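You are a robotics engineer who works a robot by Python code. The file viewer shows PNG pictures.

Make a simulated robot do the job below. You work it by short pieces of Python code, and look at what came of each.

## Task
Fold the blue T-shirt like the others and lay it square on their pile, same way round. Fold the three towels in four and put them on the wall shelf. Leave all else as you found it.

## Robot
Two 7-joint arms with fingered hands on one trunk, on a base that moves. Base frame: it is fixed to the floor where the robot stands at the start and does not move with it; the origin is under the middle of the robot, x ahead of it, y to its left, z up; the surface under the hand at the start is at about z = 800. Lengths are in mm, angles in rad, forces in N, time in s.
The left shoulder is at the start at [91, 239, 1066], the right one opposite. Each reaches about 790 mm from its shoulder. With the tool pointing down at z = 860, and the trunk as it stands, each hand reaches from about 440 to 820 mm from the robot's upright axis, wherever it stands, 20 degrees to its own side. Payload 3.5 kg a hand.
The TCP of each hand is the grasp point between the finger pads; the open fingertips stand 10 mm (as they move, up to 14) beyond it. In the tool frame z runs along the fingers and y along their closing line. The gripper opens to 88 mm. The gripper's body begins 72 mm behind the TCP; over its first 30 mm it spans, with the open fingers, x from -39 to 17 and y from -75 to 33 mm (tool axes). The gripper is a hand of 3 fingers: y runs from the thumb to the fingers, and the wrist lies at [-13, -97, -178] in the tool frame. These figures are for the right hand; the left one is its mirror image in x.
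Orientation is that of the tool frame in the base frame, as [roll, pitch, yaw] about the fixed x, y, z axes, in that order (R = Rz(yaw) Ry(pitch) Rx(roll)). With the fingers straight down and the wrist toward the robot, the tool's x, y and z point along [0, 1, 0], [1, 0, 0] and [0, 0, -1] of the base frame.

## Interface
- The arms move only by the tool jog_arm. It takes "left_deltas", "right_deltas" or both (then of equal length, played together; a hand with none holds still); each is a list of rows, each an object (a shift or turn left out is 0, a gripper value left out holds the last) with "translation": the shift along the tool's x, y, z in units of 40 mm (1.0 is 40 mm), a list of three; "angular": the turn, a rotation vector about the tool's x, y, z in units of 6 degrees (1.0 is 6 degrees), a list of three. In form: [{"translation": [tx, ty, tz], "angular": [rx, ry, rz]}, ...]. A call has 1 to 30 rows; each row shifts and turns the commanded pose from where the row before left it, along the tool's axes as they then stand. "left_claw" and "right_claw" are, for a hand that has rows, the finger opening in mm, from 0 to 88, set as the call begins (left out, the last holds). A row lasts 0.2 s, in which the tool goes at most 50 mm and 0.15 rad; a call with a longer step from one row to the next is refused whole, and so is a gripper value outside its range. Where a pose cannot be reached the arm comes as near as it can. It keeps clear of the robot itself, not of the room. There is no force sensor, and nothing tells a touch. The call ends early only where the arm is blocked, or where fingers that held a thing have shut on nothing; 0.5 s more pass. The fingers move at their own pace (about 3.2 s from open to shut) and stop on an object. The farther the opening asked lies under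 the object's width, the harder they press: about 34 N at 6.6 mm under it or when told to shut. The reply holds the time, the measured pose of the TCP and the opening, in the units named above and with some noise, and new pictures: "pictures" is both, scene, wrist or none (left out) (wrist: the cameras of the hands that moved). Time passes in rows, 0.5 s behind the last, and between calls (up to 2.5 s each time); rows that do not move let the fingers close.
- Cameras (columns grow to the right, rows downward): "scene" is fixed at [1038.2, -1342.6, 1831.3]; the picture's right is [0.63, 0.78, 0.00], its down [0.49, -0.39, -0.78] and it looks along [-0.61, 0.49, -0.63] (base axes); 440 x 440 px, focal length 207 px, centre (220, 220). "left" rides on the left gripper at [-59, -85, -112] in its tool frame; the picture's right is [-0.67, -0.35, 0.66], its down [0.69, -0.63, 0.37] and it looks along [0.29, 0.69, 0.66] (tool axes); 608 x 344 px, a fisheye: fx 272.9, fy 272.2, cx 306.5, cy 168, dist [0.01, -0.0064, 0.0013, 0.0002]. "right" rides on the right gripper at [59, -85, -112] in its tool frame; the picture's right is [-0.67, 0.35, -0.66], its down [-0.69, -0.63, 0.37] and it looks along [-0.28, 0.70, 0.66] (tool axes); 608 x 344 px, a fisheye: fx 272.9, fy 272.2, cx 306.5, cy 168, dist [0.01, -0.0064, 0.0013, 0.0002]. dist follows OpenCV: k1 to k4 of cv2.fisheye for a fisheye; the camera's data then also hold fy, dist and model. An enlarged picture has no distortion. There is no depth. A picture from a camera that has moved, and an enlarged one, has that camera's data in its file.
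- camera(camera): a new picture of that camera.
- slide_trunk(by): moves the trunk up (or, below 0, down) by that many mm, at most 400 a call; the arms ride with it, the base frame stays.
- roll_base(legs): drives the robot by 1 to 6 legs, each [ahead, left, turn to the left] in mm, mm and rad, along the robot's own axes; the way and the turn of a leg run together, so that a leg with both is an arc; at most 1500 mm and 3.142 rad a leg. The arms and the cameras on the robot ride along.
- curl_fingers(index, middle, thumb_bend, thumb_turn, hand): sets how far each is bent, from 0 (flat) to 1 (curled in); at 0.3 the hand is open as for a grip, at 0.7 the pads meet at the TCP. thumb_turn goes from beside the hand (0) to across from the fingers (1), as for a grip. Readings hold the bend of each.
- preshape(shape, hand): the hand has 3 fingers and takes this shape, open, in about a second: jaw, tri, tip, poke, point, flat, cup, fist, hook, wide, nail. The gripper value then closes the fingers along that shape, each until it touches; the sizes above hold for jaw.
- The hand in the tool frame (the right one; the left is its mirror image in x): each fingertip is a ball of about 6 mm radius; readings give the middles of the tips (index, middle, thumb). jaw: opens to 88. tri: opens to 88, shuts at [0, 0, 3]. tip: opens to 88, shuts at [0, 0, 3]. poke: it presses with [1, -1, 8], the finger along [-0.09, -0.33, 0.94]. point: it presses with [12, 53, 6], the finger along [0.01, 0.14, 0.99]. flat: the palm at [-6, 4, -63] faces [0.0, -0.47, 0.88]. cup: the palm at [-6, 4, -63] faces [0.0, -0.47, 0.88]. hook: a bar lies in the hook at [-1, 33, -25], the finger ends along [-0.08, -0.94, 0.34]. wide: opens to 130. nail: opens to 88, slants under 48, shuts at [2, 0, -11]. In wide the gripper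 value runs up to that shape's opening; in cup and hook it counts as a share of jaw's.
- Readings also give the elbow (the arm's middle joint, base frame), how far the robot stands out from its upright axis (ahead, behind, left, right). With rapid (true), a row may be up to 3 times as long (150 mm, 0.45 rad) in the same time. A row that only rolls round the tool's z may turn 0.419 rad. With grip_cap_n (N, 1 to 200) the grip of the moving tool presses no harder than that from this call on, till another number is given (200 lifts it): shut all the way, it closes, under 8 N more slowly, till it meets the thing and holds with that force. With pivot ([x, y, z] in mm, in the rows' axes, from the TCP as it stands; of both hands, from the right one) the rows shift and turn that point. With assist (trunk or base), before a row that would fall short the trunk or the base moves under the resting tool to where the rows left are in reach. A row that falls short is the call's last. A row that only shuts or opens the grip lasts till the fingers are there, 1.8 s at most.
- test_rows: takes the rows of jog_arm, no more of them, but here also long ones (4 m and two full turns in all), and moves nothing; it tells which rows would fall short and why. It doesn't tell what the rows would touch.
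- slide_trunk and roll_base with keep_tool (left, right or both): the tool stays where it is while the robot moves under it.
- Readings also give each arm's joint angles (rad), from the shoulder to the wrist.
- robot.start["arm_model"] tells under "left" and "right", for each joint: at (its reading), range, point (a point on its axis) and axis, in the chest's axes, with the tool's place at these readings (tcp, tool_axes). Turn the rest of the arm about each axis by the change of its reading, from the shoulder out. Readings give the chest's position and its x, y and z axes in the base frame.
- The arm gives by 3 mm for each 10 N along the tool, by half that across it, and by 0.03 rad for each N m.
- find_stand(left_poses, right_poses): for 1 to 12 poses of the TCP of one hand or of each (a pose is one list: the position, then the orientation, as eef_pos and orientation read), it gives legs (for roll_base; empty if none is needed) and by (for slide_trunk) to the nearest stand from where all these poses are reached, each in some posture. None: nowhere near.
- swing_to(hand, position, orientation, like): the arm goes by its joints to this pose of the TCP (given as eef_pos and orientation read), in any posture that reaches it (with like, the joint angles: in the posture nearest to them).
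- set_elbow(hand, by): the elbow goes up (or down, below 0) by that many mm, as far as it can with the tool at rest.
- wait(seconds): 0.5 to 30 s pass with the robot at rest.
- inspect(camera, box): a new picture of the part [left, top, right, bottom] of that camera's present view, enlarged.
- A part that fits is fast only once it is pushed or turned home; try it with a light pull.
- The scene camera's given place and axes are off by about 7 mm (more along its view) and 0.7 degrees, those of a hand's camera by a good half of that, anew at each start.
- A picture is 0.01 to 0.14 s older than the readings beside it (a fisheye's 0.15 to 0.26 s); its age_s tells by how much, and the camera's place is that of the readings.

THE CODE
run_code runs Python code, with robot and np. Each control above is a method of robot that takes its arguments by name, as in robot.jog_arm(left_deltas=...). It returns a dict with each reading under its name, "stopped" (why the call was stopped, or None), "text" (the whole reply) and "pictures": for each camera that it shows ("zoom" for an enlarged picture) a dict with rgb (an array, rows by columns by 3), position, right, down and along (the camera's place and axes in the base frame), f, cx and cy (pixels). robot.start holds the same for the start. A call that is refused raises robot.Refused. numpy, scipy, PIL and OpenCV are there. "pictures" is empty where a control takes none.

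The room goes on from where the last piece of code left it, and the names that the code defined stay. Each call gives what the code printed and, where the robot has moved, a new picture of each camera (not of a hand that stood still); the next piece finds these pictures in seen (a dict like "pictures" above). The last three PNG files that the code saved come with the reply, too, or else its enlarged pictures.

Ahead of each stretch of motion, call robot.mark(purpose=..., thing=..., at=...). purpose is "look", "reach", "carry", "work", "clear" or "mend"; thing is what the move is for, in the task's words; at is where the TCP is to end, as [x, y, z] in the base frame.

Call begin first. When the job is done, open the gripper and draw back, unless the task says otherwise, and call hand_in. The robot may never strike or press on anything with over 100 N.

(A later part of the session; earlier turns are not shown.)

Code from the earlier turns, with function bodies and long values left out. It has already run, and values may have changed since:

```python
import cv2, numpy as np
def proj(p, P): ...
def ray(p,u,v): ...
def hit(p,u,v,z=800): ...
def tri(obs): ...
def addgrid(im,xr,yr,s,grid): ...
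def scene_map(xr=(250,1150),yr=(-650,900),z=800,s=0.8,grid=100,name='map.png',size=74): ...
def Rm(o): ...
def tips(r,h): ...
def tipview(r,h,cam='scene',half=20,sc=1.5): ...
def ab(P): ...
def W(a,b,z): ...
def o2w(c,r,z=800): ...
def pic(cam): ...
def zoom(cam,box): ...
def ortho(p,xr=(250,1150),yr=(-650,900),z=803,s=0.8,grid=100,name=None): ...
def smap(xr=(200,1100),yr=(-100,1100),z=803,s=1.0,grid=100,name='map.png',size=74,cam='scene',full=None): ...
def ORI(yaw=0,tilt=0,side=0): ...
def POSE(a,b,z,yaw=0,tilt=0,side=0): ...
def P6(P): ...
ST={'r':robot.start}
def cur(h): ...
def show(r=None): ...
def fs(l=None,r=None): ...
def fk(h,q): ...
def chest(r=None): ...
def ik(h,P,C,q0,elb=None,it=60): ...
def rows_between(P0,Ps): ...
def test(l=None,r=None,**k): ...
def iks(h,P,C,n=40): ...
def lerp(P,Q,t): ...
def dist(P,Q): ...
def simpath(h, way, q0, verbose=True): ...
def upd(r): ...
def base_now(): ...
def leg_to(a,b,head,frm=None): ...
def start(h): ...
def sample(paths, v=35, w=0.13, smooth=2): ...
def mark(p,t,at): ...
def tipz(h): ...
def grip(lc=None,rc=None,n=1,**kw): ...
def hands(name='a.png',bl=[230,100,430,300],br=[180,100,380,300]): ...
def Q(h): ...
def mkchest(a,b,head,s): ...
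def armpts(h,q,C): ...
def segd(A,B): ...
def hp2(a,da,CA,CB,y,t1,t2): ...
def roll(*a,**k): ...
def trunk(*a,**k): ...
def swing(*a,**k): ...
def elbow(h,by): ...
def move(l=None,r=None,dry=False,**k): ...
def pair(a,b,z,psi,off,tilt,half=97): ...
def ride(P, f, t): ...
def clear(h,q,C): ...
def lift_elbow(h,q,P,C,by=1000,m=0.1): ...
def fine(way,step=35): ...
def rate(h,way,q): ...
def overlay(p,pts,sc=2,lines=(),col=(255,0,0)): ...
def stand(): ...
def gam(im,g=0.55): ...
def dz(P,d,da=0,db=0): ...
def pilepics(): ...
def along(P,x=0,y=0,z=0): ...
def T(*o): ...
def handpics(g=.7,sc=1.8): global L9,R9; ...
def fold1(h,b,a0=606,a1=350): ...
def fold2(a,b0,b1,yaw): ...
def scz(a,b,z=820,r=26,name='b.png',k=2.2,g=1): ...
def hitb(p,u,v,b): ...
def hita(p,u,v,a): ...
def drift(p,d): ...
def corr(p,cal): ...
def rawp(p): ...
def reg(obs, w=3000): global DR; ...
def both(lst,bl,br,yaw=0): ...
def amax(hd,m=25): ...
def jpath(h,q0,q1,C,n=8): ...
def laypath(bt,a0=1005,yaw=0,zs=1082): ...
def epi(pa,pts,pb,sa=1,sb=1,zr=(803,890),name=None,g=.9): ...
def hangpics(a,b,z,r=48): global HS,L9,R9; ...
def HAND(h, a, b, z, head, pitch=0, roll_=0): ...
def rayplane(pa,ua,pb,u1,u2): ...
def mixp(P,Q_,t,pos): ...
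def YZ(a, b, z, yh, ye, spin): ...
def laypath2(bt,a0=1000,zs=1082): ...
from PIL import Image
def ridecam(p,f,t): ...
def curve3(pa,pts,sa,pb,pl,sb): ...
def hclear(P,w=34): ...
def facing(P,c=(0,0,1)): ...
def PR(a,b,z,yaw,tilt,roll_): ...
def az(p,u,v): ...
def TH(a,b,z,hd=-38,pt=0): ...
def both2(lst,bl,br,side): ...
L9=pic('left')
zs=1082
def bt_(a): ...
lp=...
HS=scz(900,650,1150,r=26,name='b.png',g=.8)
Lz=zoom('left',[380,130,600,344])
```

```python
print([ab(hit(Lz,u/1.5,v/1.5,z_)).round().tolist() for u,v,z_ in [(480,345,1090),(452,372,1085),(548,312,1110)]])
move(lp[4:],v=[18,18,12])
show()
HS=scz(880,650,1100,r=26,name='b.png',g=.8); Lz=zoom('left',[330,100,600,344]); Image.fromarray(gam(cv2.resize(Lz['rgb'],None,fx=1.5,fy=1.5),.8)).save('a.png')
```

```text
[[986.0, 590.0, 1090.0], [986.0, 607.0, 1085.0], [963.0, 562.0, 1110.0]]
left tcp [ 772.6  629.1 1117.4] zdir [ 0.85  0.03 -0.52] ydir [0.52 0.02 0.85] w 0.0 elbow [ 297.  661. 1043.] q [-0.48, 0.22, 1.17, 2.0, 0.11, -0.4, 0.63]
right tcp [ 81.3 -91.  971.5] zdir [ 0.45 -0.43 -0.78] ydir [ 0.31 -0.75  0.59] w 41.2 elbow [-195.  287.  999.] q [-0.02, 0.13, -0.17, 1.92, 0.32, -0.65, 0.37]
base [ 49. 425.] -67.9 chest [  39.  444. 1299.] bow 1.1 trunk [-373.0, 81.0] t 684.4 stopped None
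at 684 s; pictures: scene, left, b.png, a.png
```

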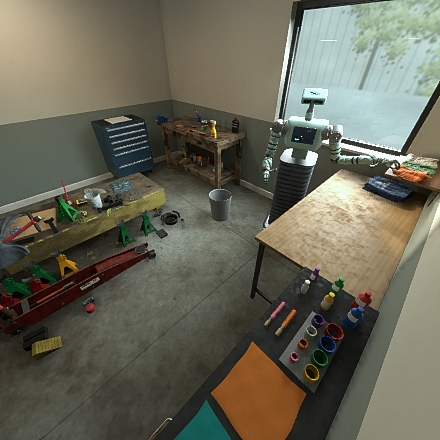

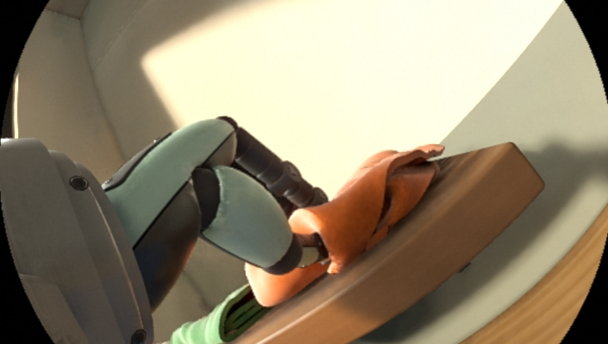

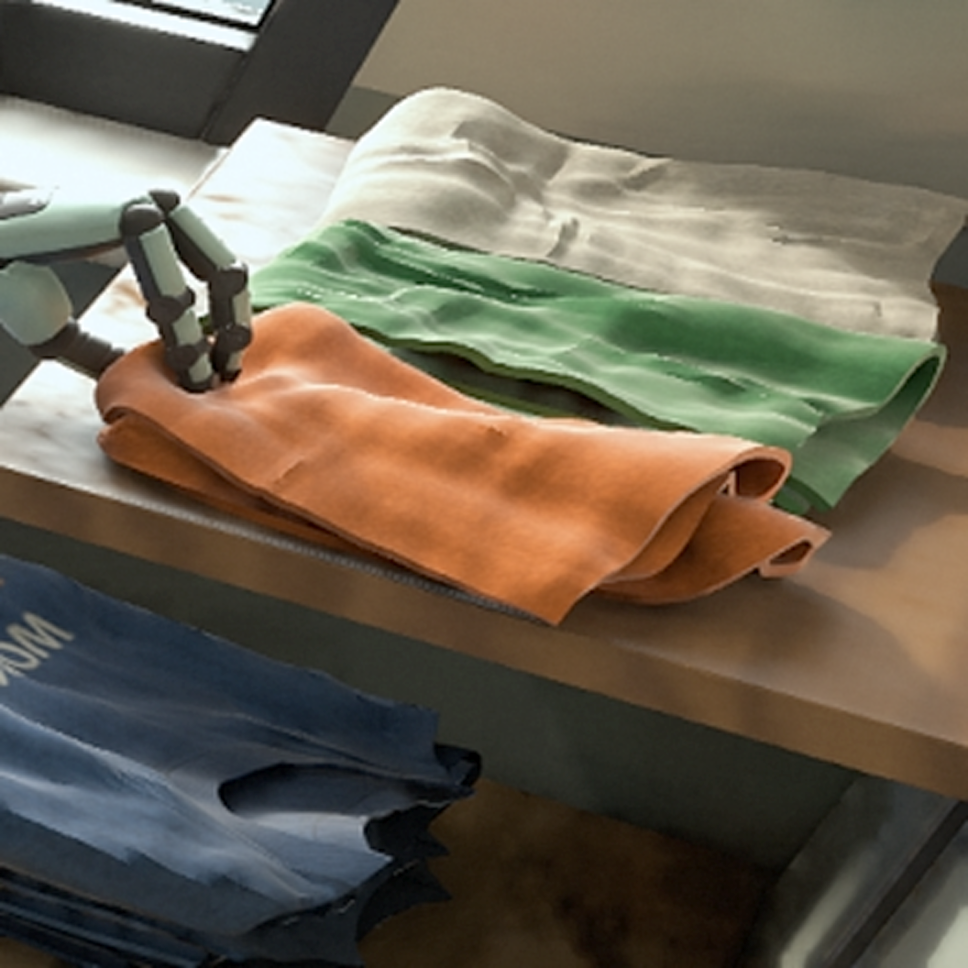

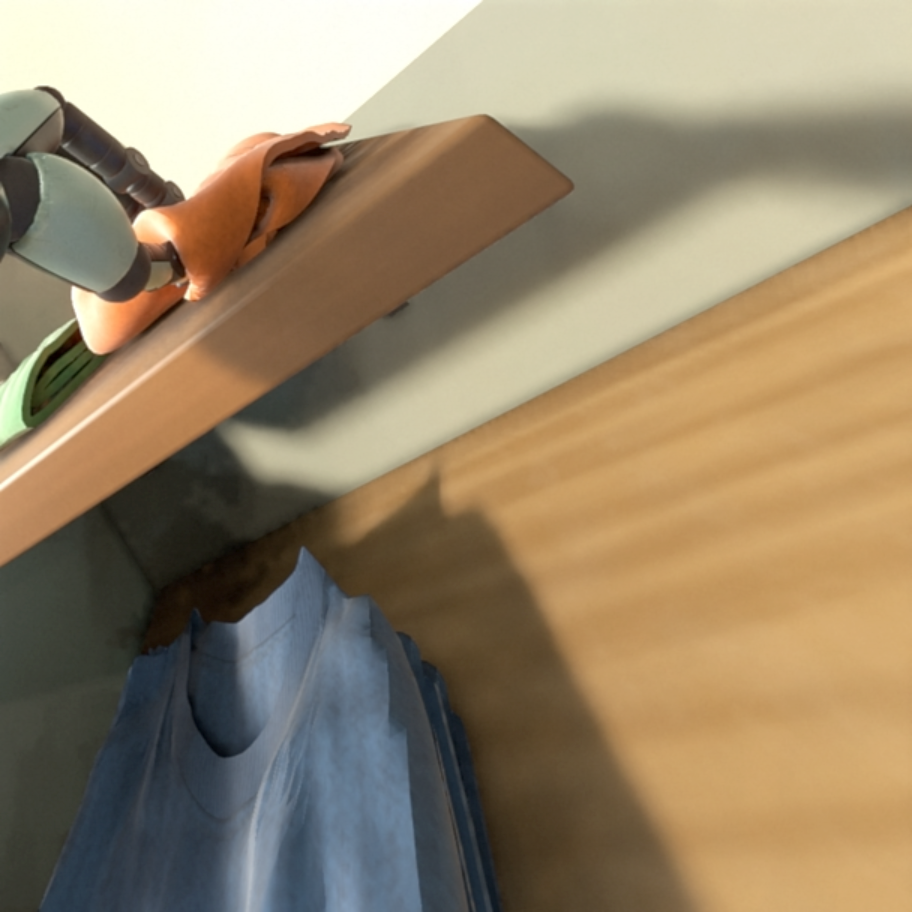

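```python
for n,(u,v,z_) in dict(top_outer=(557,622,1088),top_fold=(790,462,1112),bot_fold=(828,535,1092),bot_fold2=(768,575,1084),near_fold=(100,440,1090),shelf=(557,630,1083)).items():
    print(n,ab(hit(HS,u/2.2,v/2.2,z_)).round())
Z5=scz(960,640,1095,r=12,name='b.png',g=.65)
Lz=zoom('left',[330,120,470,260]); Image.fromarray(gam(cv2.resize(Lz['rgb'],None,fx=1.5,fy=1.5),.7)).save('a.png')
print(tipz('left'))
```

```text
top_outer [ 925.  562. 1088.]
top_fold [ 956.  730. 1112.]
bot_fold [ 981.  721. 1092.]
bot_fold2 [ 972.  684. 1084.]
near_fold [ 757.  601. 1090.]
shelf [ 926.  568. 1083.]
[[775.7, 624.2, 1115.1], [778.8, 640.6, 1116.4], [766.8, 637.2, 1103.3]]
at 684 s; pictures: b.png, a.png
```

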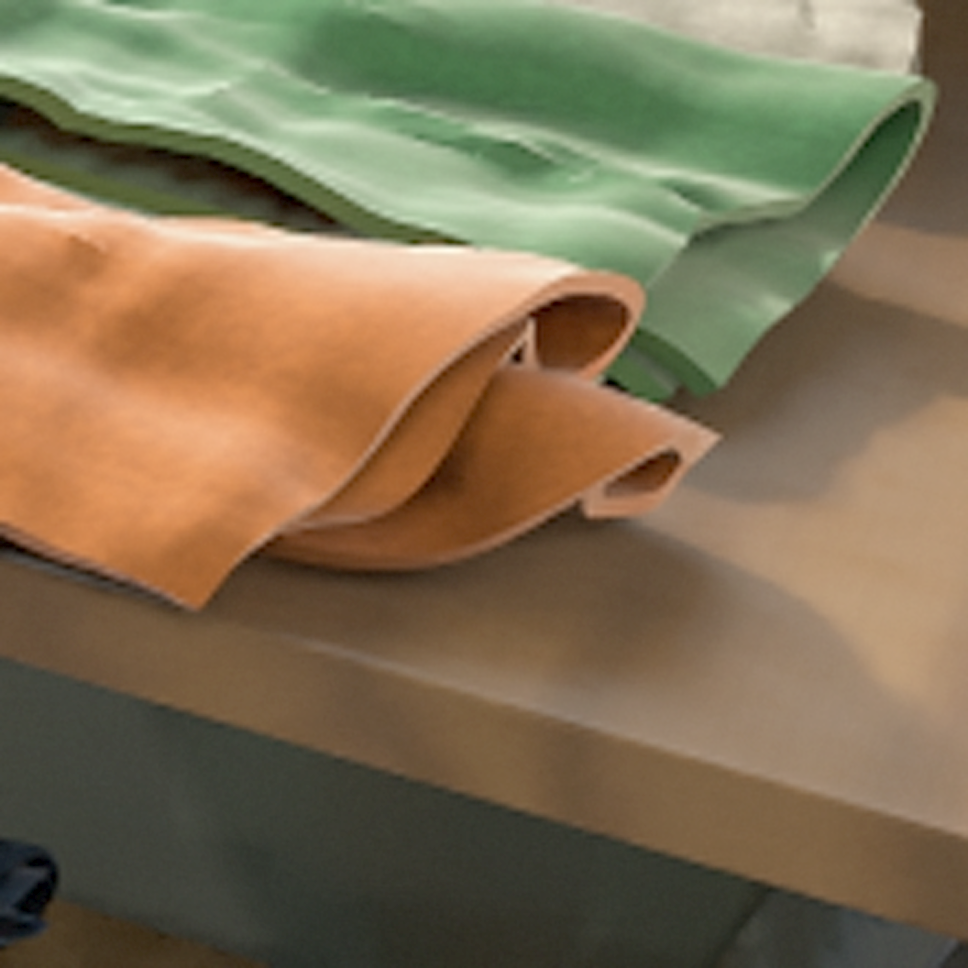

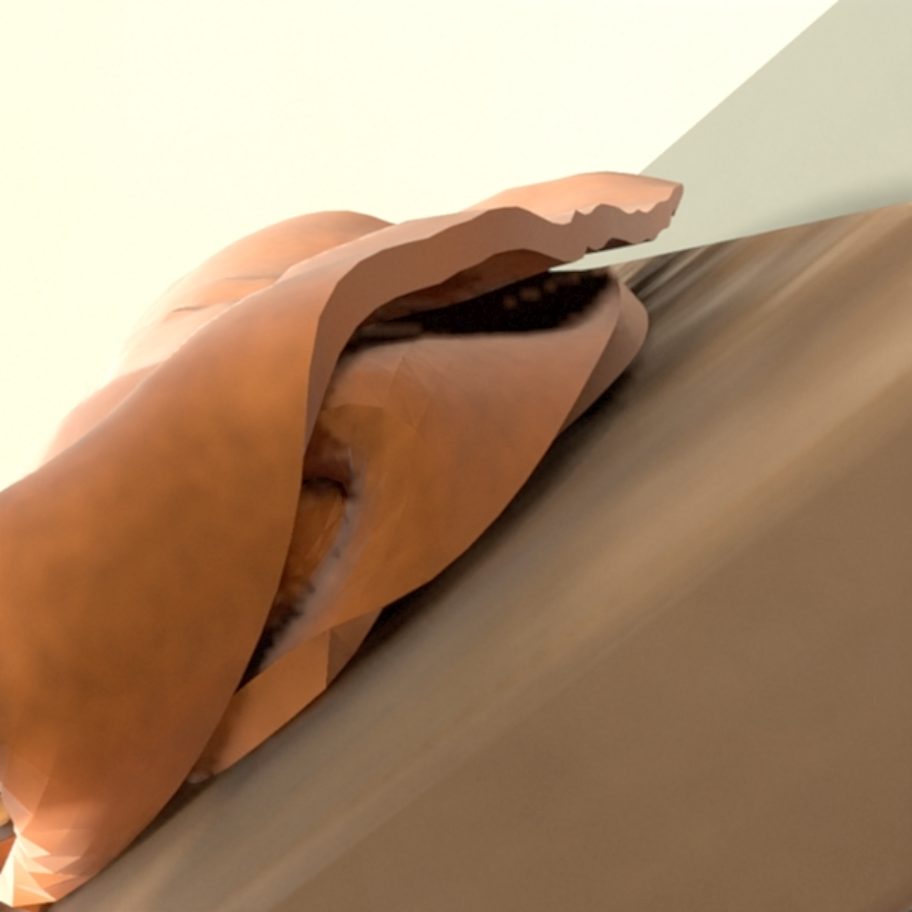

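```python
for (u,v,z_) in [(270,555,1088),(350,568,1087),(430,568,1087),(520,537,1090),(590,497,1095),(720,437,1098),(590,515,1084),(650,515,1084),(195,607,1092),(290,527,1100),(400,508,1098),(530,325,1115),(640,300,1112)]:
    print((u,v),ab(hit(Z5,u/2.2,v/2.2,z_)).round())
Image.fromarray(gam(overlay(Z5,[W(986,610,1090),W(986,627,1085),W(960,610,1090)],sc=2.2),.65)).save('b.png')
Z6=scz(850,600,1095,r=16,name='a.png',g=.6)
```

```text
(270, 555) [ 929.  599. 1088.]
(350, 568) [ 942.  607. 1087.]
(430, 568) [ 953.  620. 1087.]
(520, 537) [ 963.  642. 1090.]
(590, 497) [ 969.  661. 1095.]
(720, 437) [ 981.  707. 1098.]
(590, 515) [ 971.  682. 1084.]
(650, 515) [ 979.  692. 1084.]
(195, 607) [ 925.  550. 1092.]
(290, 527) [ 930.  584. 1100.]
(400, 508) [ 943.  617. 1098.]
(530, 325) [ 943.  690. 1115.]
(640, 300) [ 956.  731. 1112.]
at 684 s; pictures: b.png, a.png
```

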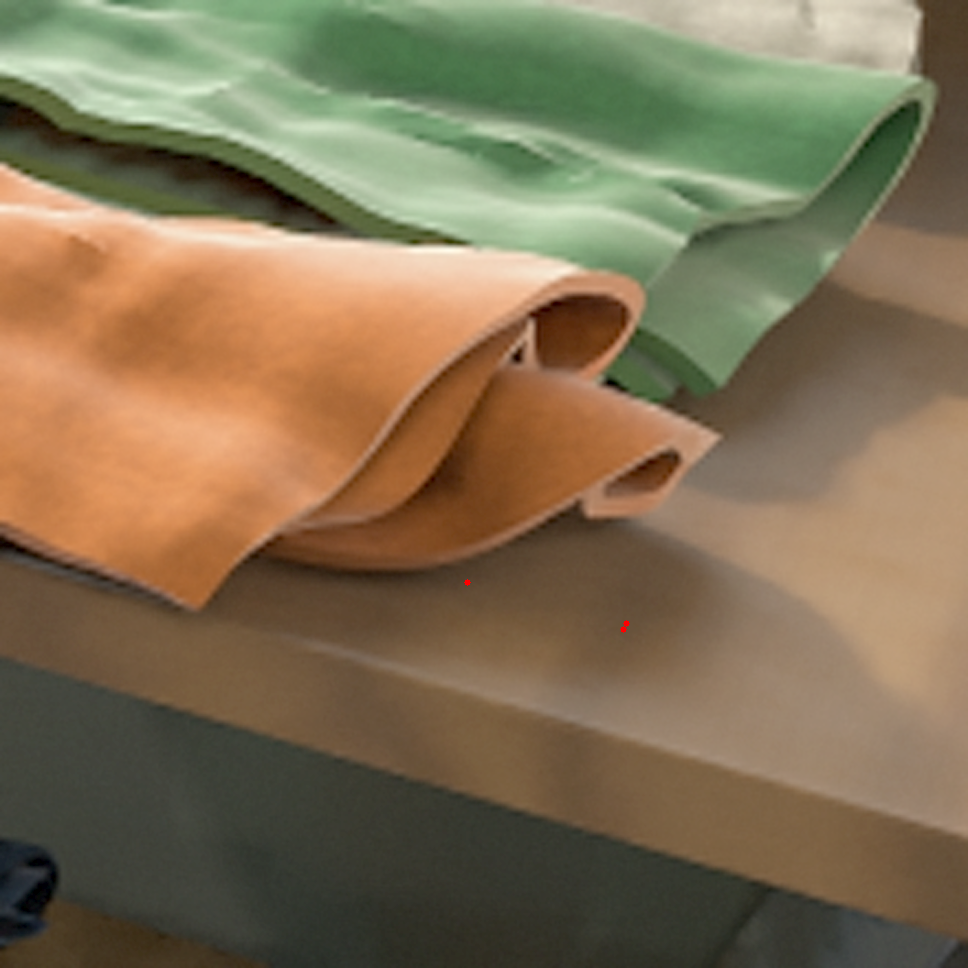

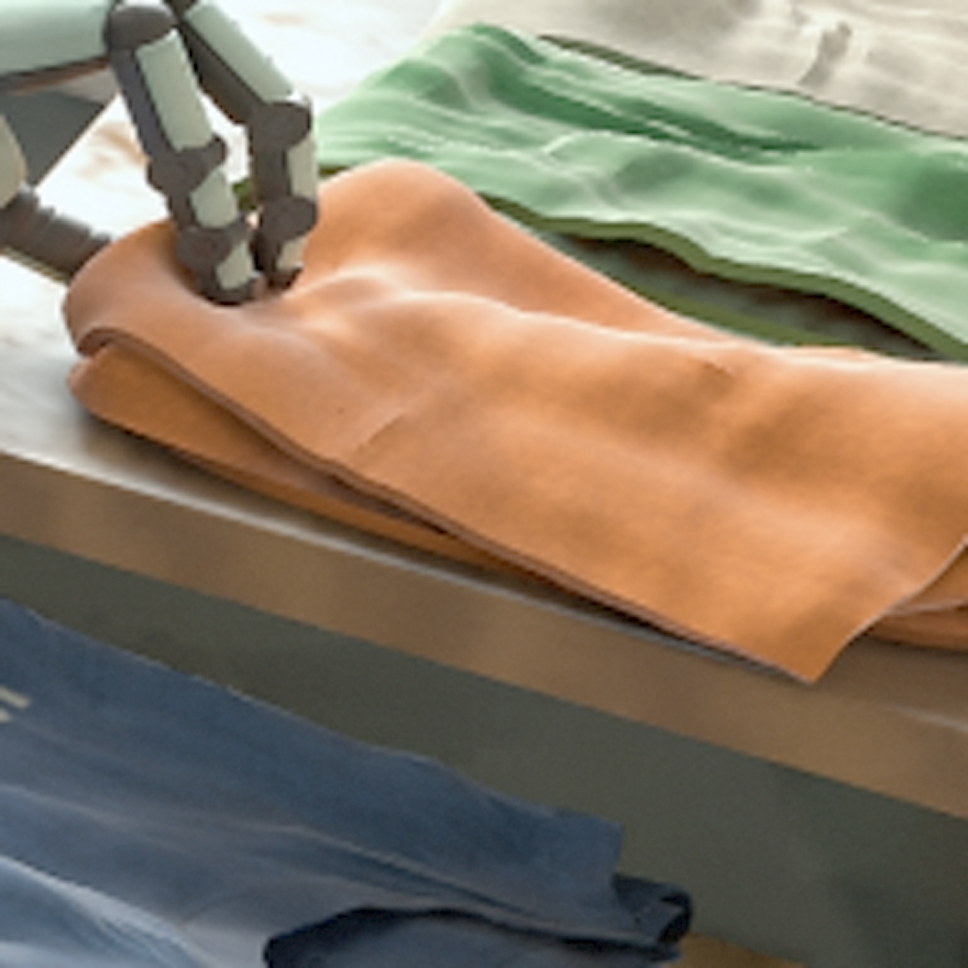

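```python
def SP(a,h_,t,yaw=2,db=0,side=0): return POSE(a,bt_(a)+db,zs+h_,yaw,t,side)
lift=[SP(805,72,48),SP(870,150,35),SP(935,225,26),SP(962,256,23)]
relay=[SP(980,232,24),SP(953,200,24),SP(918,172,26),SP(860,118,32),SP(810,68,44),SP(770,34,57)]
simpath('left',[(start('left'),chest())]+[(P,chest()) for P in lift+relay],Q('left'))
if move(lift+relay,dry=True,v=20,w=.1):
    mark('mend','orange towel',lift[-1])
    move(lift,v=[14,22,22,14],w=.1,hold=2)
    show()
    HS=scz(950,640,1210,r=26,name='b.png',g=.75); Lz=zoom('left',[330,130,560,344]); Image.fromarray(gam(cv2.resize(Lz['rgb'],None,fx=1.5,fy=1.5),.8)).save('a.png')
```

```text
left [ 775.  630. 1114.] q [-0.47  0.22  1.17  1.98  0.1  -0.4   0.63] elb [ 299.  661. 1042.] margin 0.54 err 0.1
  left [ 805.  632. 1154.] q [-0.57  0.48  1.17  1.96  0.39 -0.78  0.76] elb [ 353.  706. 1087.] margin 0.53 err 0.0
  left [ 870.  635. 1232.] q [-0.66  0.94  1.25  1.66  0.85 -1.12  0.82] elb [ 448.  728. 1191.] margin 0.49 err 0.0
  left [ 935.  637. 1307.] q [-0.66  1.38  1.3   1.09  1.17 -1.21  0.63] elb [ 517.  684. 1293.] margin 0.47 err 0.1
  left [ 962.  639. 1338.] q [-0.57  1.63  1.21  0.67  1.3  -1.16  0.43] elb [ 540.  638. 1348.] margin 0.52 err 0.1
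  left [ 980.  640. 1314.] q [-0.46  1.66  0.98  0.54  1.38 -1.01  0.33] elb [ 546.  625. 1348.] margin 0.51 err 0.4
  left [ 953.  638. 1282.] q [-0.68  1.44  1.17  0.94  1.24 -1.08  0.58] elb [ 523.  675. 1307.] margin 0.47 err 0.5
  left [ 918.  637. 1254.] q [-0.77  1.25  1.22  1.27  1.12 -1.1   0.76] elb [ 492.  713. 1271.] margin 0.38 err 0.1
  left [ 860.  634. 1200.] q [-0.79  0.94  1.18  1.68  0.85 -1.05  0.94] elb [ 433.  746. 1206.] margin 0.36 err 0.0
  left [ 810.  632. 1150.] q [-0.69  0.58  1.1   1.93  0.41 -0.83  0.94] elb [ 361.  735. 1121.] margin 0.40 err 0.0
  left [ 770.  630. 1116.] q [-0.55  0.25  1.1   2.   -0.03 -0.45  0.86] elb [ 295.  684. 1056.] margin 0.51 err 0.1
31 rows: every row is in reach
left tcp [ 960.8  637.2 1339.6] zdir [ 0.4   0.01 -0.92] ydir [0.92 0.03 0.4 ] w 0.0 elbow [ 539.  643. 1343.] q [-0.6, 1.59, 1.27, 0.74, 1.27, -1.2, 0.47]
right tcp [ 82.3 -91.1 971.6] zdir [ 0.45 -0.43 -0.78] ydir [ 0.31 -0.75  0.59] w 41.2 elbow [-196.  286. 1000.] q [-0.02, 0.14, -0.17, 1.92, 0.32, -0.65, 0.36]
base [ 49. 425.] -67.9 chest [  42.  444. 1300.] bow 1.1 trunk [-373.0, 81.0] t 688.8 stopped None
at 689 s; pictures: scene, left, b.png, a.png
```

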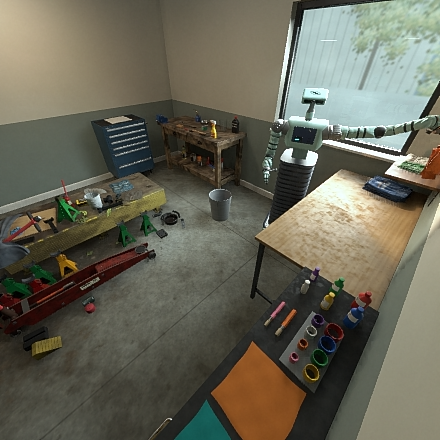

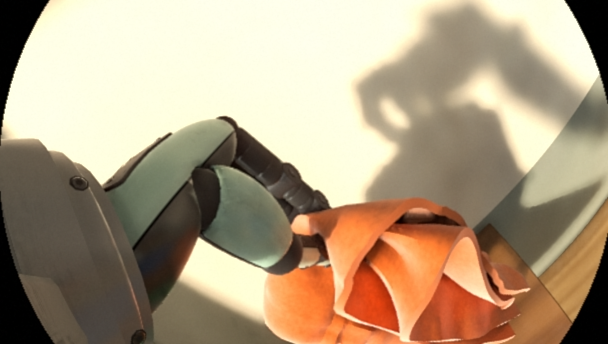

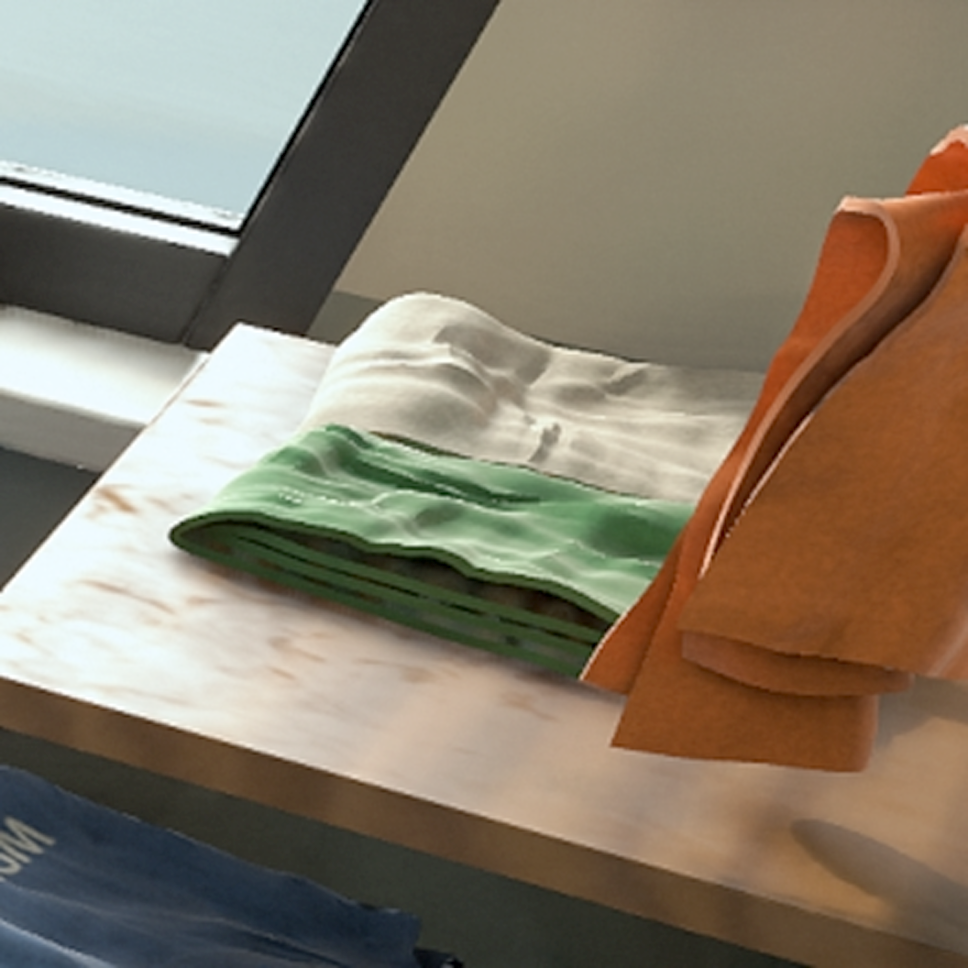

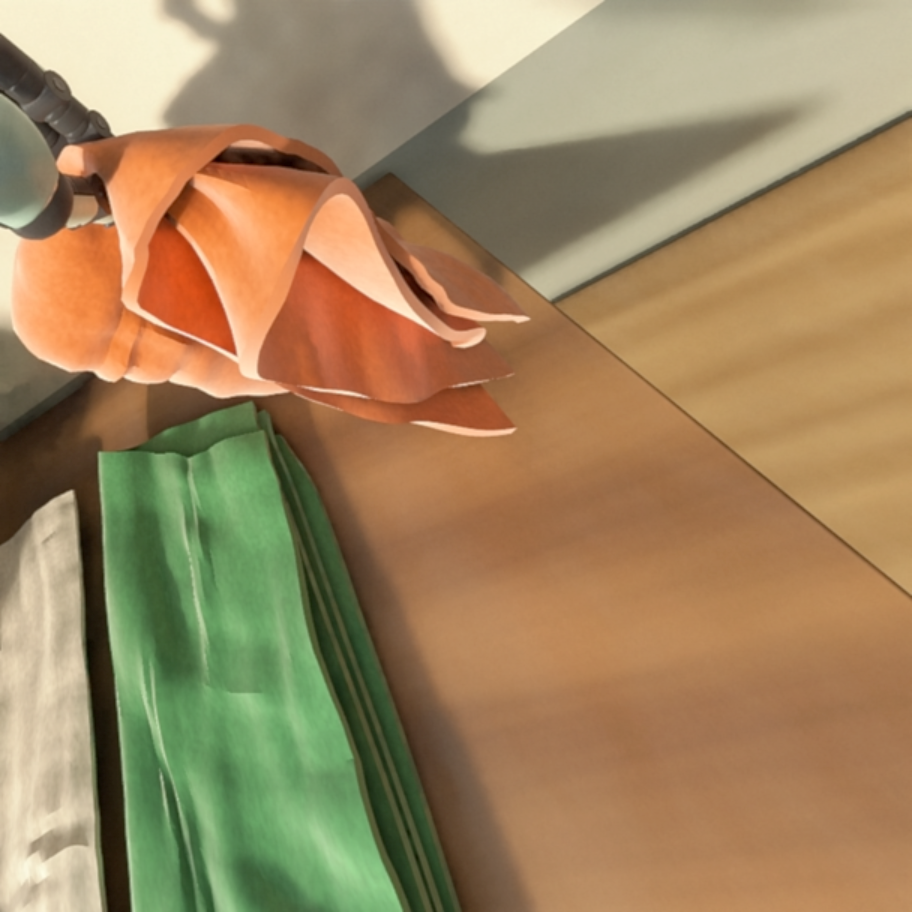

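```python
HS=scz(950,640,1180,r=20,name='b.png',g=.75); Lz=zoom('left',[380,170,560,344]); Image.fromarray(gam(cv2.resize(Lz['rgb'],None,fx=1.5,fy=1.5),.8)).save('a.png')
R9=pic('right')
```

```text
at 691 s; pictures: b.png, a.png
```

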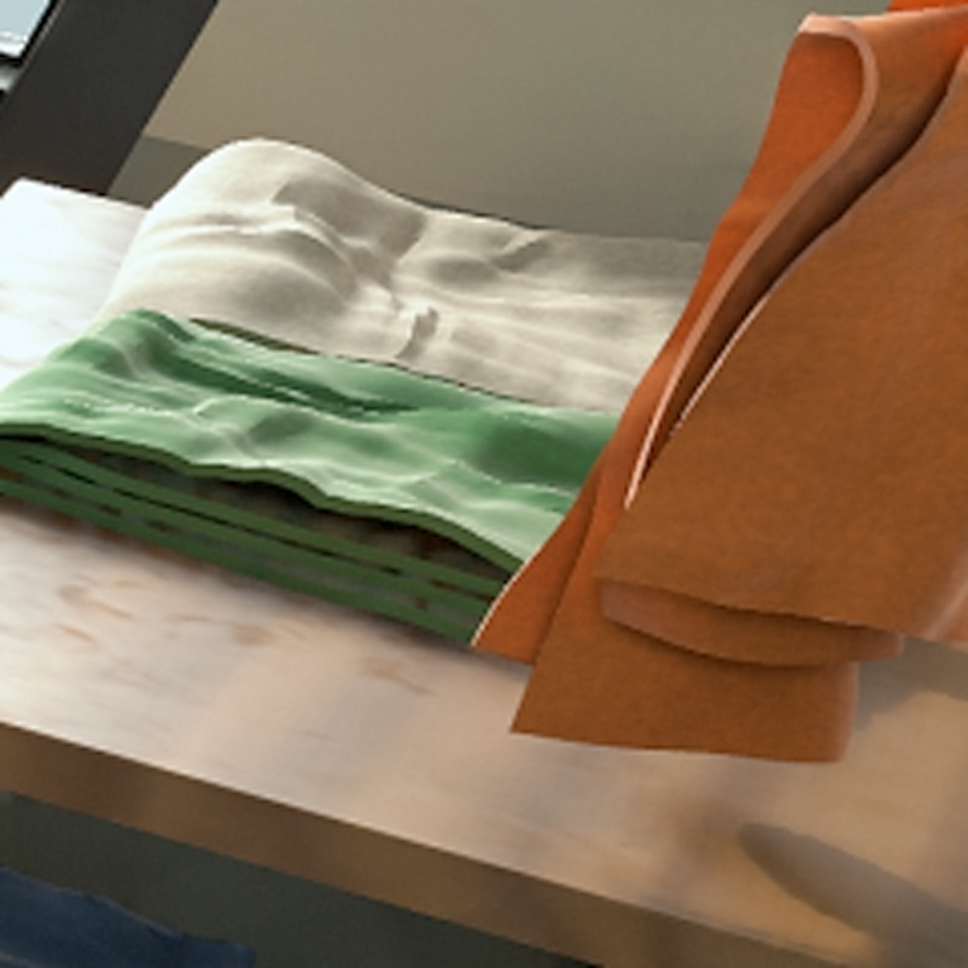

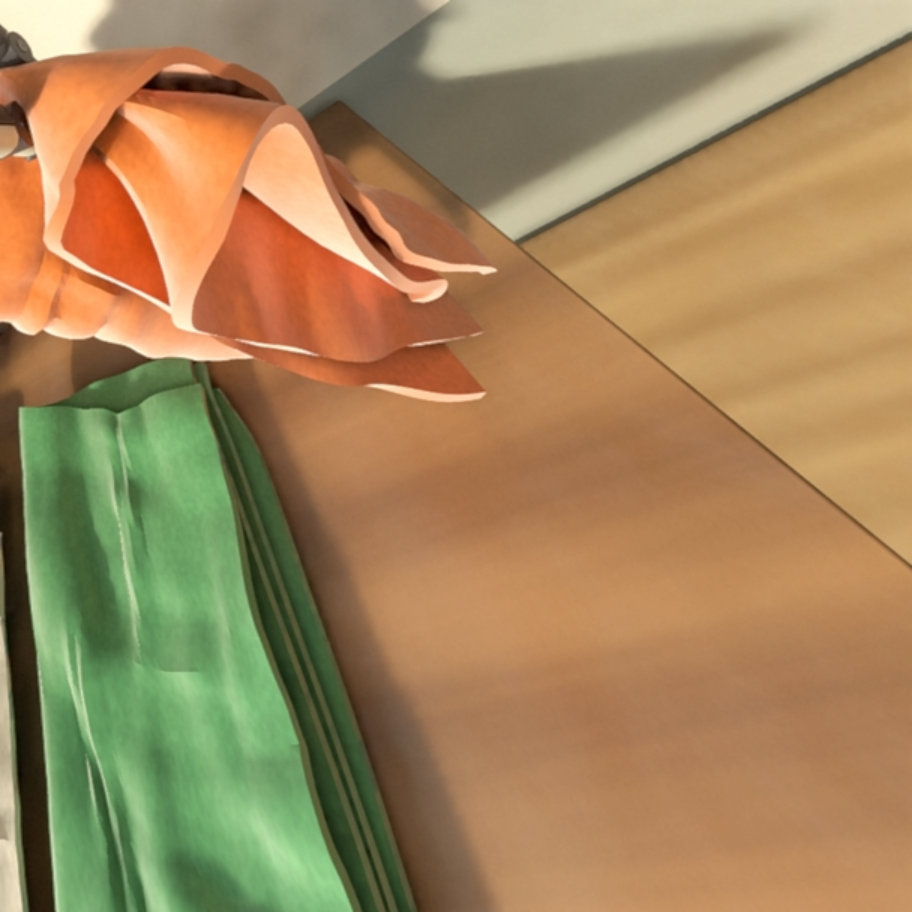

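```python
for n,a_,b_ in [('top outer',(496,270),(594,575)),('top inner',(445,285),(603,615)),('bottom inner',(482,333),(511,731)),('bottom outer',(486,394),(473,647))]:
    print(n,T((Lz,a_[0]/1.5,a_[1]/1.5),(HS,b_[0]/2.2,b_[1]/2.2)))
for z_ in (1100,1108): print([ab(hit(HS,u/2.2,v/2.2,z_)).round().tolist() for u,v in [(511,731),(650,750),(838,762)]])
print('fold side',[ab(hit(Lz,250/1.5,357/1.5,z_)).round().tolist() for z_ in (1110,1130,1150)])
print('ridge ends',T((Lz,285/1.5,115/1.5),(HS,830/2.2,25/2.2)))
```

```text
top outer ([926.0, 569.0, 1171.0], 0.3)
top inner ([934.0, 586.0, 1155.0], 0.5)
bottom inner ([931.0, 590.0, 1115.0], 0.1)
bottom outer ([911.0, 603.0, 1131.0], 0.1)
[[930.0, 631.0, 1100.0], [962.0, 648.0, 1100.0], [1002.0, 682.0, 1100.0]]
[[931.0, 609.0, 1108.0], [962.0, 626.0, 1108.0], [1001.0, 659.0, 1108.0]]
fold side [[957.0, 690.0, 1110.0], [949.0, 682.0, 1130.0], [941.0, 674.0, 1150.0]]
ridge ends ([902.0, 578.0, 1325.0], 2.9)
at 691 s; pictures: none, as the robot has not moved
```

```python
r=ST['r']; print(np.array(r['left_fingertips']).round(1)); print({k:r[k] for k in r if k.startswith('left') and k not in ('left_fingertips',)})
Lz=zoom('left',[250,160,400,310]); Image.fromarray(gam(cv2.resize(Lz['rgb'],None,fx=1.5,fy=1.5),.7)).save('a.png')
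```

```text
[[ -5.2  -3.9   0.2]
 [ 12.    0.8   3.6]
 [  8.6 -17.3   3.4]]
{'left_eef_pos': [887.6, 735.7, 1339.6], 'left_orientation': [2.733, 0.0, 1.712], 'left_grip_width': 0.0, 'left_shape': 'jaw', 'left_bend': [0.73, 0.71, 0.63, 1.0], 'left_joint angles': [-0.604, 1.592, 1.274, 0.744, 1.272, -1.197, 0.466], 'left_elbow': [468.0, 697.0, 1343.0], "left joints allow a turn about the tool's z of": [0.349, -0.873]}
at 691 s; pictures: a.png
```

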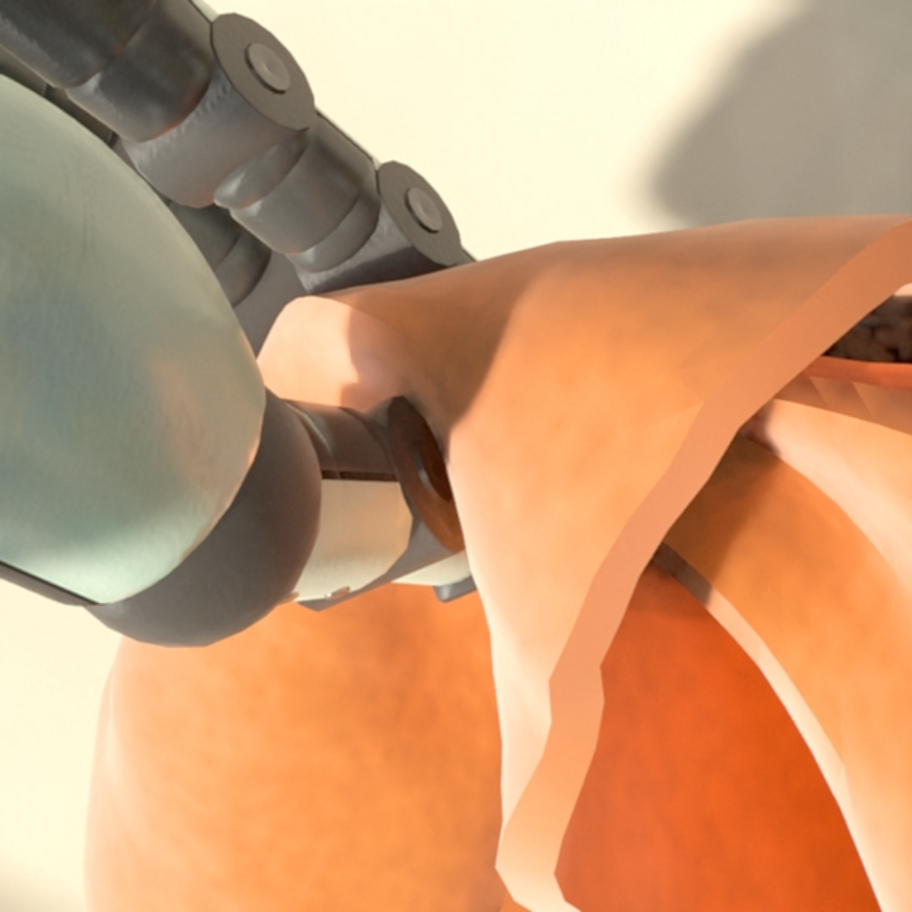

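```python
r=upd(robot.curl_fingers(hand='left',index=0.65,middle=0.76,thumb_bend=0.66,thumb_turn=1.0))
print(r['stopped'],np.array(r['left_fingertips']).round(1).tolist(),r['left_bend'])
HS=scz(950,640,1180,r=20,name='b.png',g=.75); Lz=zoom('left',[300,130,560,344]); Image.fromarray(gam(cv2.resize(Lz['rgb'],None,fx=1.5,fy=1.5),.8)).save('a.png')
```

```text
None [[-4.9, 8.9, 5.6], [8.1, 0.6, -1.8], [0.5, -16.1, 4.3]] [0.61, 0.73, 0.68, 1.0]
at 693 s; pictures: scene, left, b.png, a.png
```

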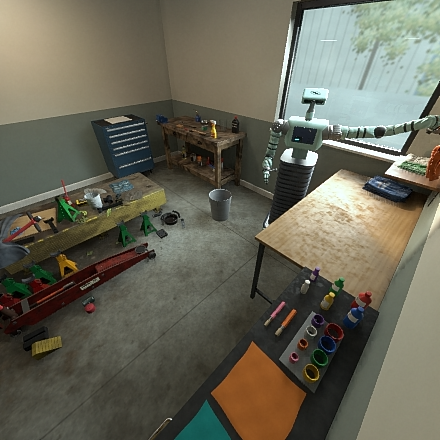

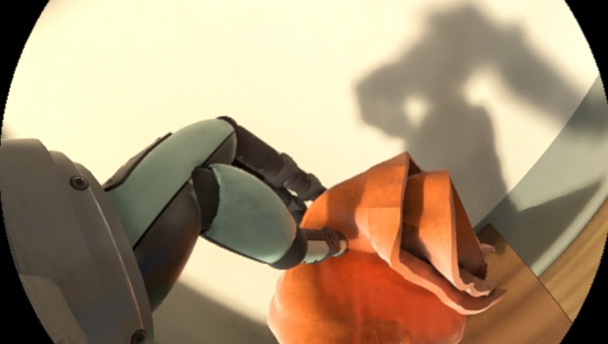

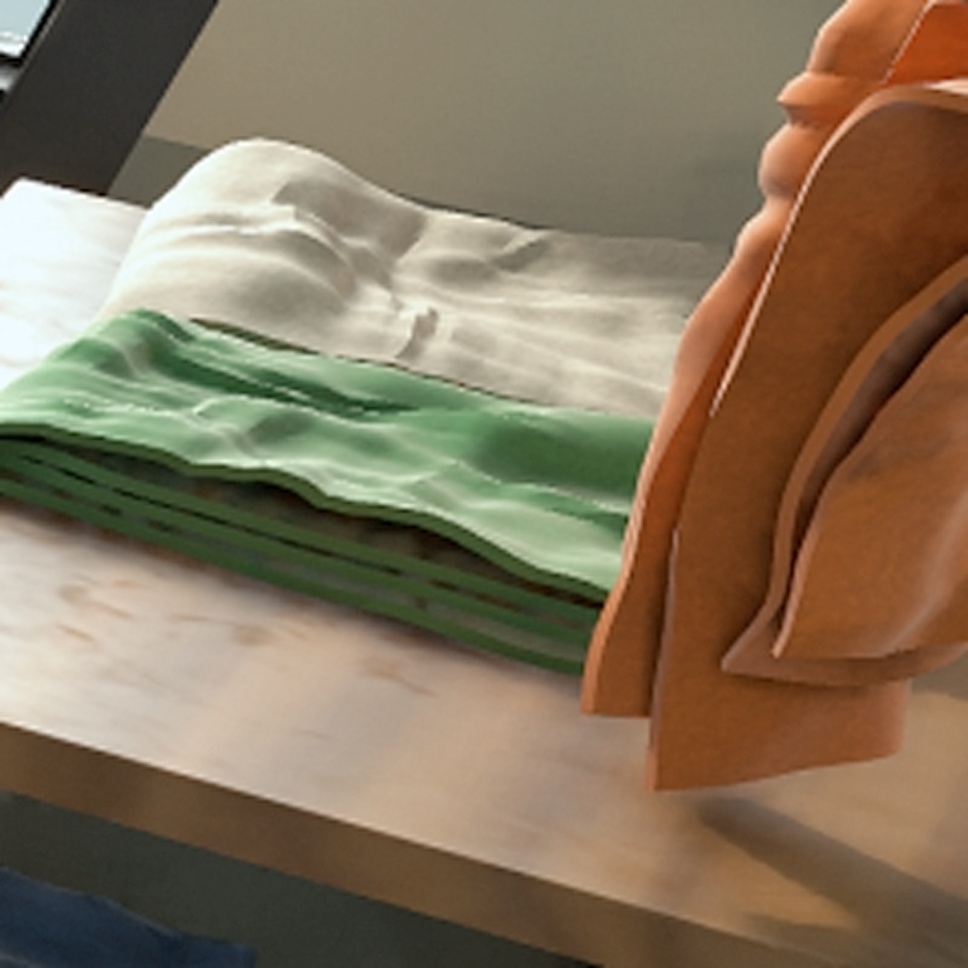

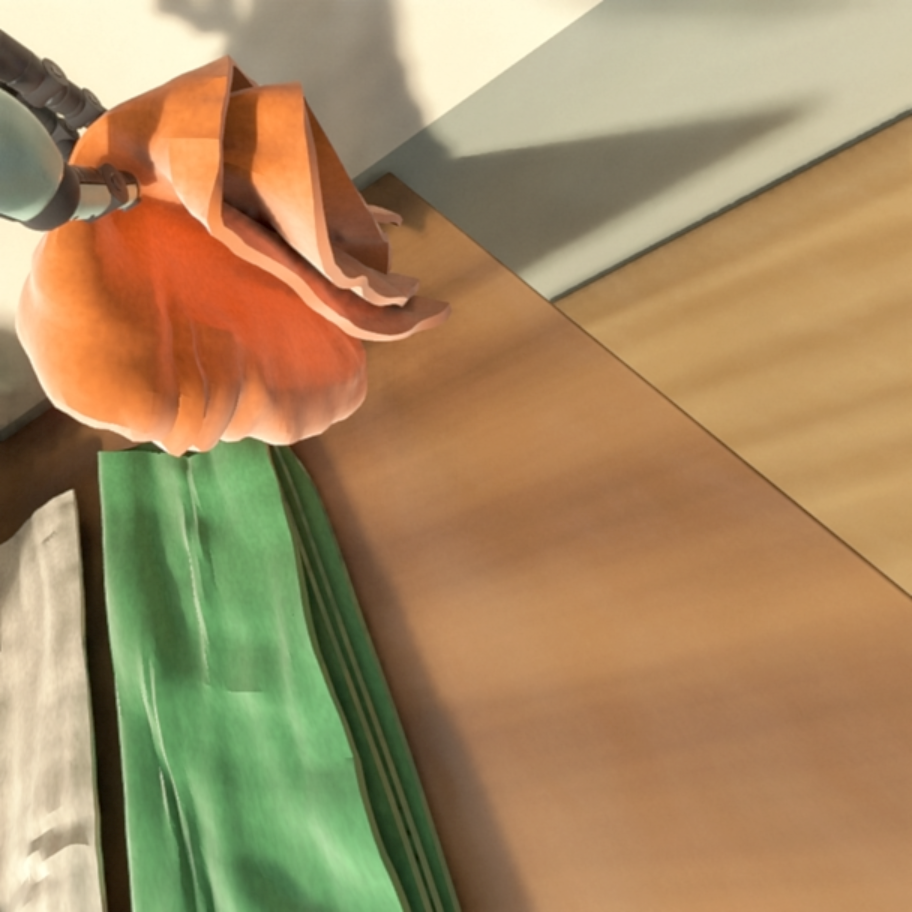

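```python
r=upd(robot.wait(seconds=2)); print(np.array(r['left_fingertips']).round(1).tolist(),r['left_bend'])
HS=scz(960,640,1170,r=18,name='b.png',g=.7); Lz=zoom('left',[320,150,540,344]); Image.fromarray(gam(cv2.resize(Lz['rgb'],None,fx=1.5,fy=1.5),.8)).save('a.png')
```

```text
[[-4.9, 20.9, 7.1], [8.6, -0.3, -2.9], [0.4, -15.6, 4.2]] [0.51, 0.74, 0.67, 1.0]
at 698 s; pictures: scene, left, b.png, a.png
```

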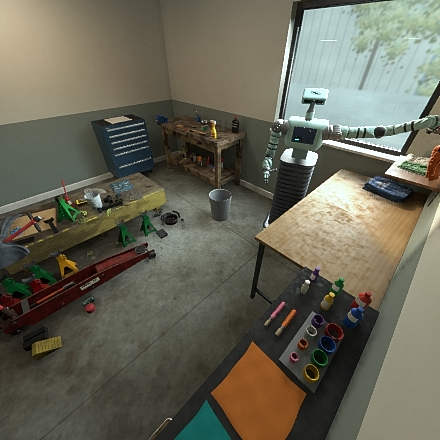

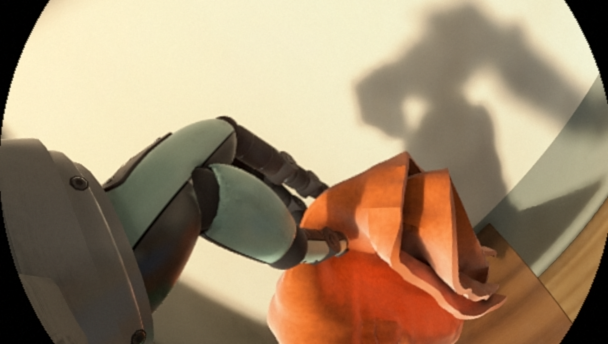

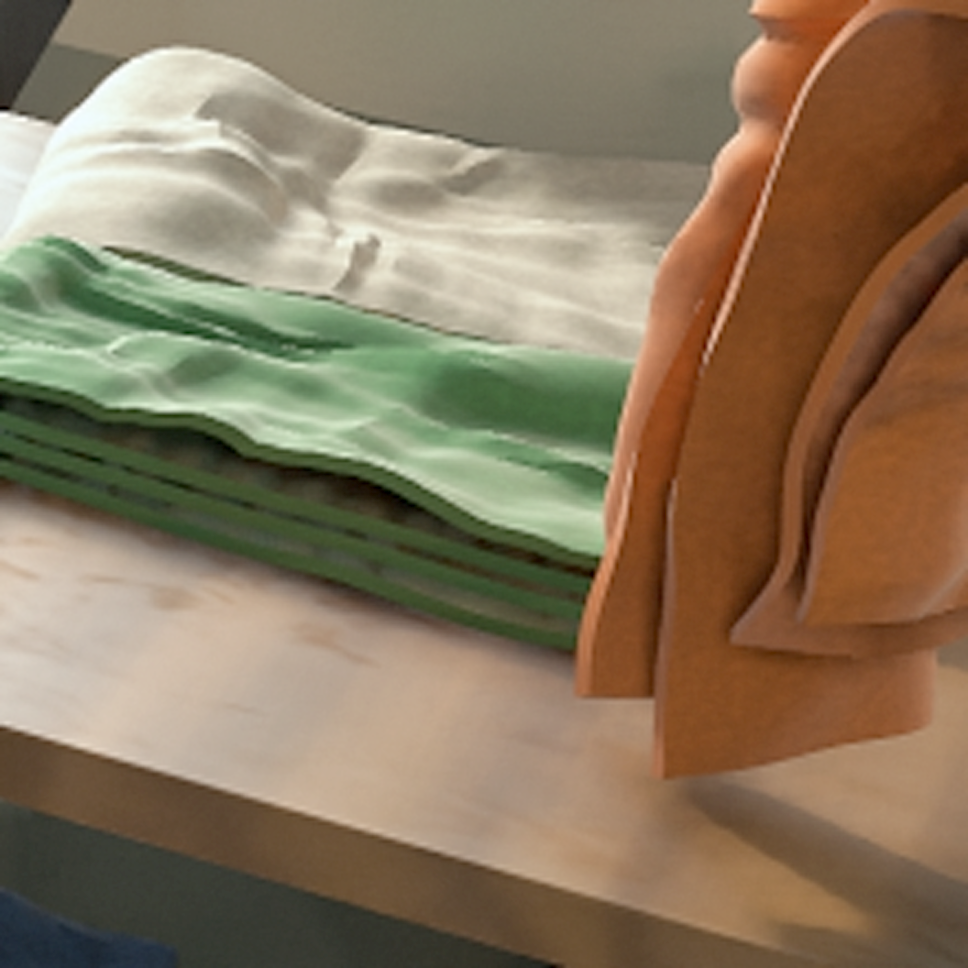

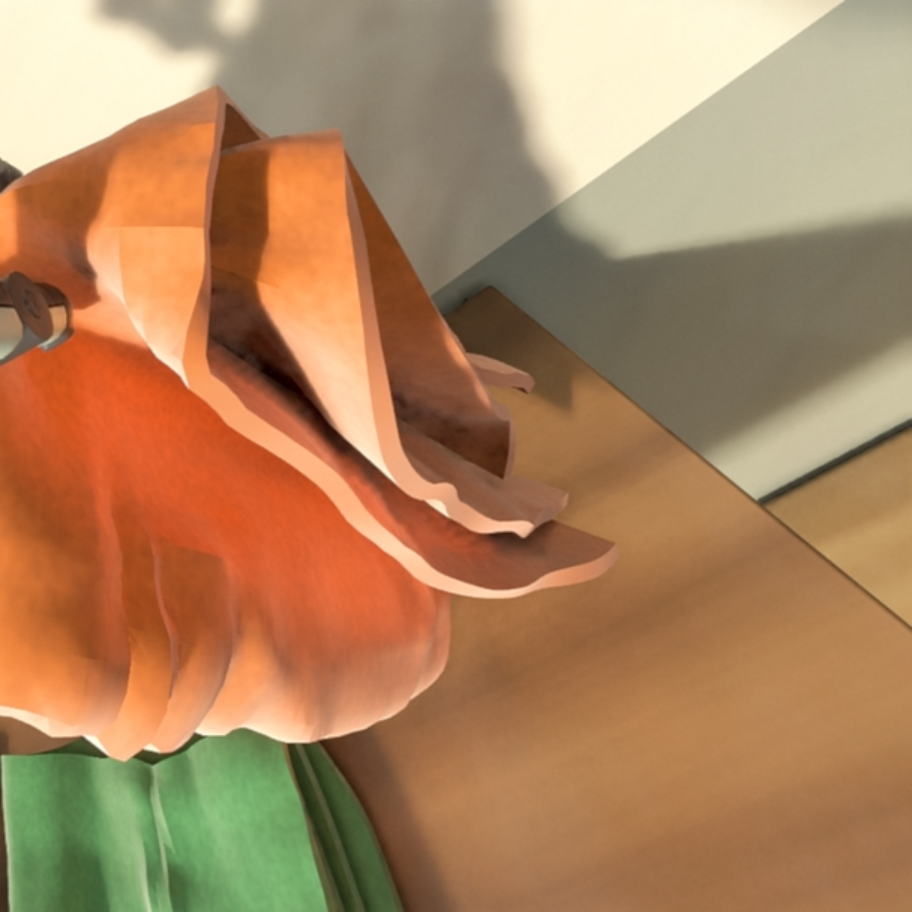

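```python
for n,a_,b_ in [('top outer',(530,385),(800,620)),('top inner',(512,425),(732,640)),('bottom inner',(567,497),(660,777)),('bottom outer',(615,548),(580,695)),('ridge in',(340,135),(905,15))]:
    print(n,T((Lz,a_[0]/1.5,a_[1]/1.5),(HS,b_[0]/2.2,b_[1]/2.2)))
for z_ in (1105,1112): print([ab(hit(HS,u/2.2,v/2.2,z_)).round().tolist() for u,v in [(660,777),(800,752),(930,722)]])
print('fold side hem',[ab(hit(Lz,445/1.5,640/1.5,z_)).round().tolist() for z_ in (1110,1130,1150)])
curve3(Lz,[(125,757),(245,730),(310,742),(400,715),(440,680)],1.5,HS,[(760,10),(735,75),(742,130),(700,215),(660,270),(628,390),(605,530)],2.2);
```

```text
top outer ([981.0, 575.0, 1164.0], 0.5)
top inner ([975.0, 587.0, 1153.0], 4.4)
bottom inner ([976.0, 593.0, 1110.0], 0.1)
bottom outer ([952.0, 591.0, 1126.0], 0.6)
ridge in ([932.0, 566.0, 1318.0], 9.9)
[[976.0, 608.0, 1105.0], [999.0, 653.0, 1105.0], [1019.0, 702.0, 1105.0]]
[[976.0, 588.0, 1112.0], [998.0, 634.0, 1112.0], [1018.0, 681.0, 1112.0]]
fold side hem [[956.0, 654.0, 1110.0], [948.0, 649.0, 1130.0], [941.0, 644.0, 1150.0]]
(125, 757) [ 898.  677. 1273.] 0.0 [758.  15.]
(245, 730) [ 911.  675. 1228.] 0.0 [709. 197.]
(310, 742) [ 912.  669. 1209.] 0.0 [660. 270.]
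(400, 715) [ 934.  670. 1141.] 0.8 [605. 530.]
(440, 680) [ 934.  652. 1147.] 0.3 [605. 530.]
at 698 s; pictures: none, as the robot has not moved
```

```python
Pf=SP(835,252,-6,0)
print(rate('left',[(start('left'),chest()),(SP(900,256,10,1),chest()),(Pf,chest())],Q('left')))
r=upd(robot.curl_fingers(hand='left',index=0.70))
print(r['stopped'],np.array(r['left_fingertips']).round(1).tolist(),r['left_bend'])
mark('mend','orange towel',Pf)
move([SP(900,256,10,1),Pf],v=18,w=.08,hold=4)
r=ST['r']; print(np.array(r['left_fingertips']).round(1).tolist(),r['left_bend']); show()
HS=scz(835,635,1210,r=26,name='b.png',g=.7); Lz=zoom('left',[270,100,560,344]); Image.fromarray(gam(cv2.resize(Lz['rgb'],None,fx=1.5,fy=1.5),.8)).save('a.png')
```

```text
(np.float64(0.0), 0.43, (191, 'back'), array([-0.72583114,  1.56411992,  1.55920186,  0.94511415,  1.69944815,
       -2.16919904,  0.9011536 ]))
None [[-5.1, 10.5, 5.8], [8.6, -0.3, -2.9], [-0.5, -15.7, 3.6]] [0.59, 0.74, 0.67, 1.0]
[[-5.1, 10.5, 5.8], [9.4, -2.5, -5.6], [0.2, -14.8, 3.9]] [0.6, 0.75, 0.68, 1.0]
left tcp [ 832.6  632.2 1335.1] zdir [-0.1  -0.   -0.99] ydir [ 0.99 -0.01 -0.1 ] w 11.7 elbow [ 527.  663. 1347.] q [-0.76, 1.55, 1.6, 0.96, 1.72, -2.18, 0.91]
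right tcp [ 82.3 -90.9 971.7] zdir [ 0.45 -0.43 -0.78] ydir [ 0.31 -0.75  0.59] w 41.2 elbow [-196.  286.  999.] q [-0.02, 0.14, -0.17, 1.92, 0.32, -0.65, 0.37]
base [ 49. 425.] -67.9 chest [  41.  444. 1298.] bow 1.1 trunk [-373.0, 81.0] t 701.2 stopped None
at 702 s; pictures: scene, left, b.png, a.png
```

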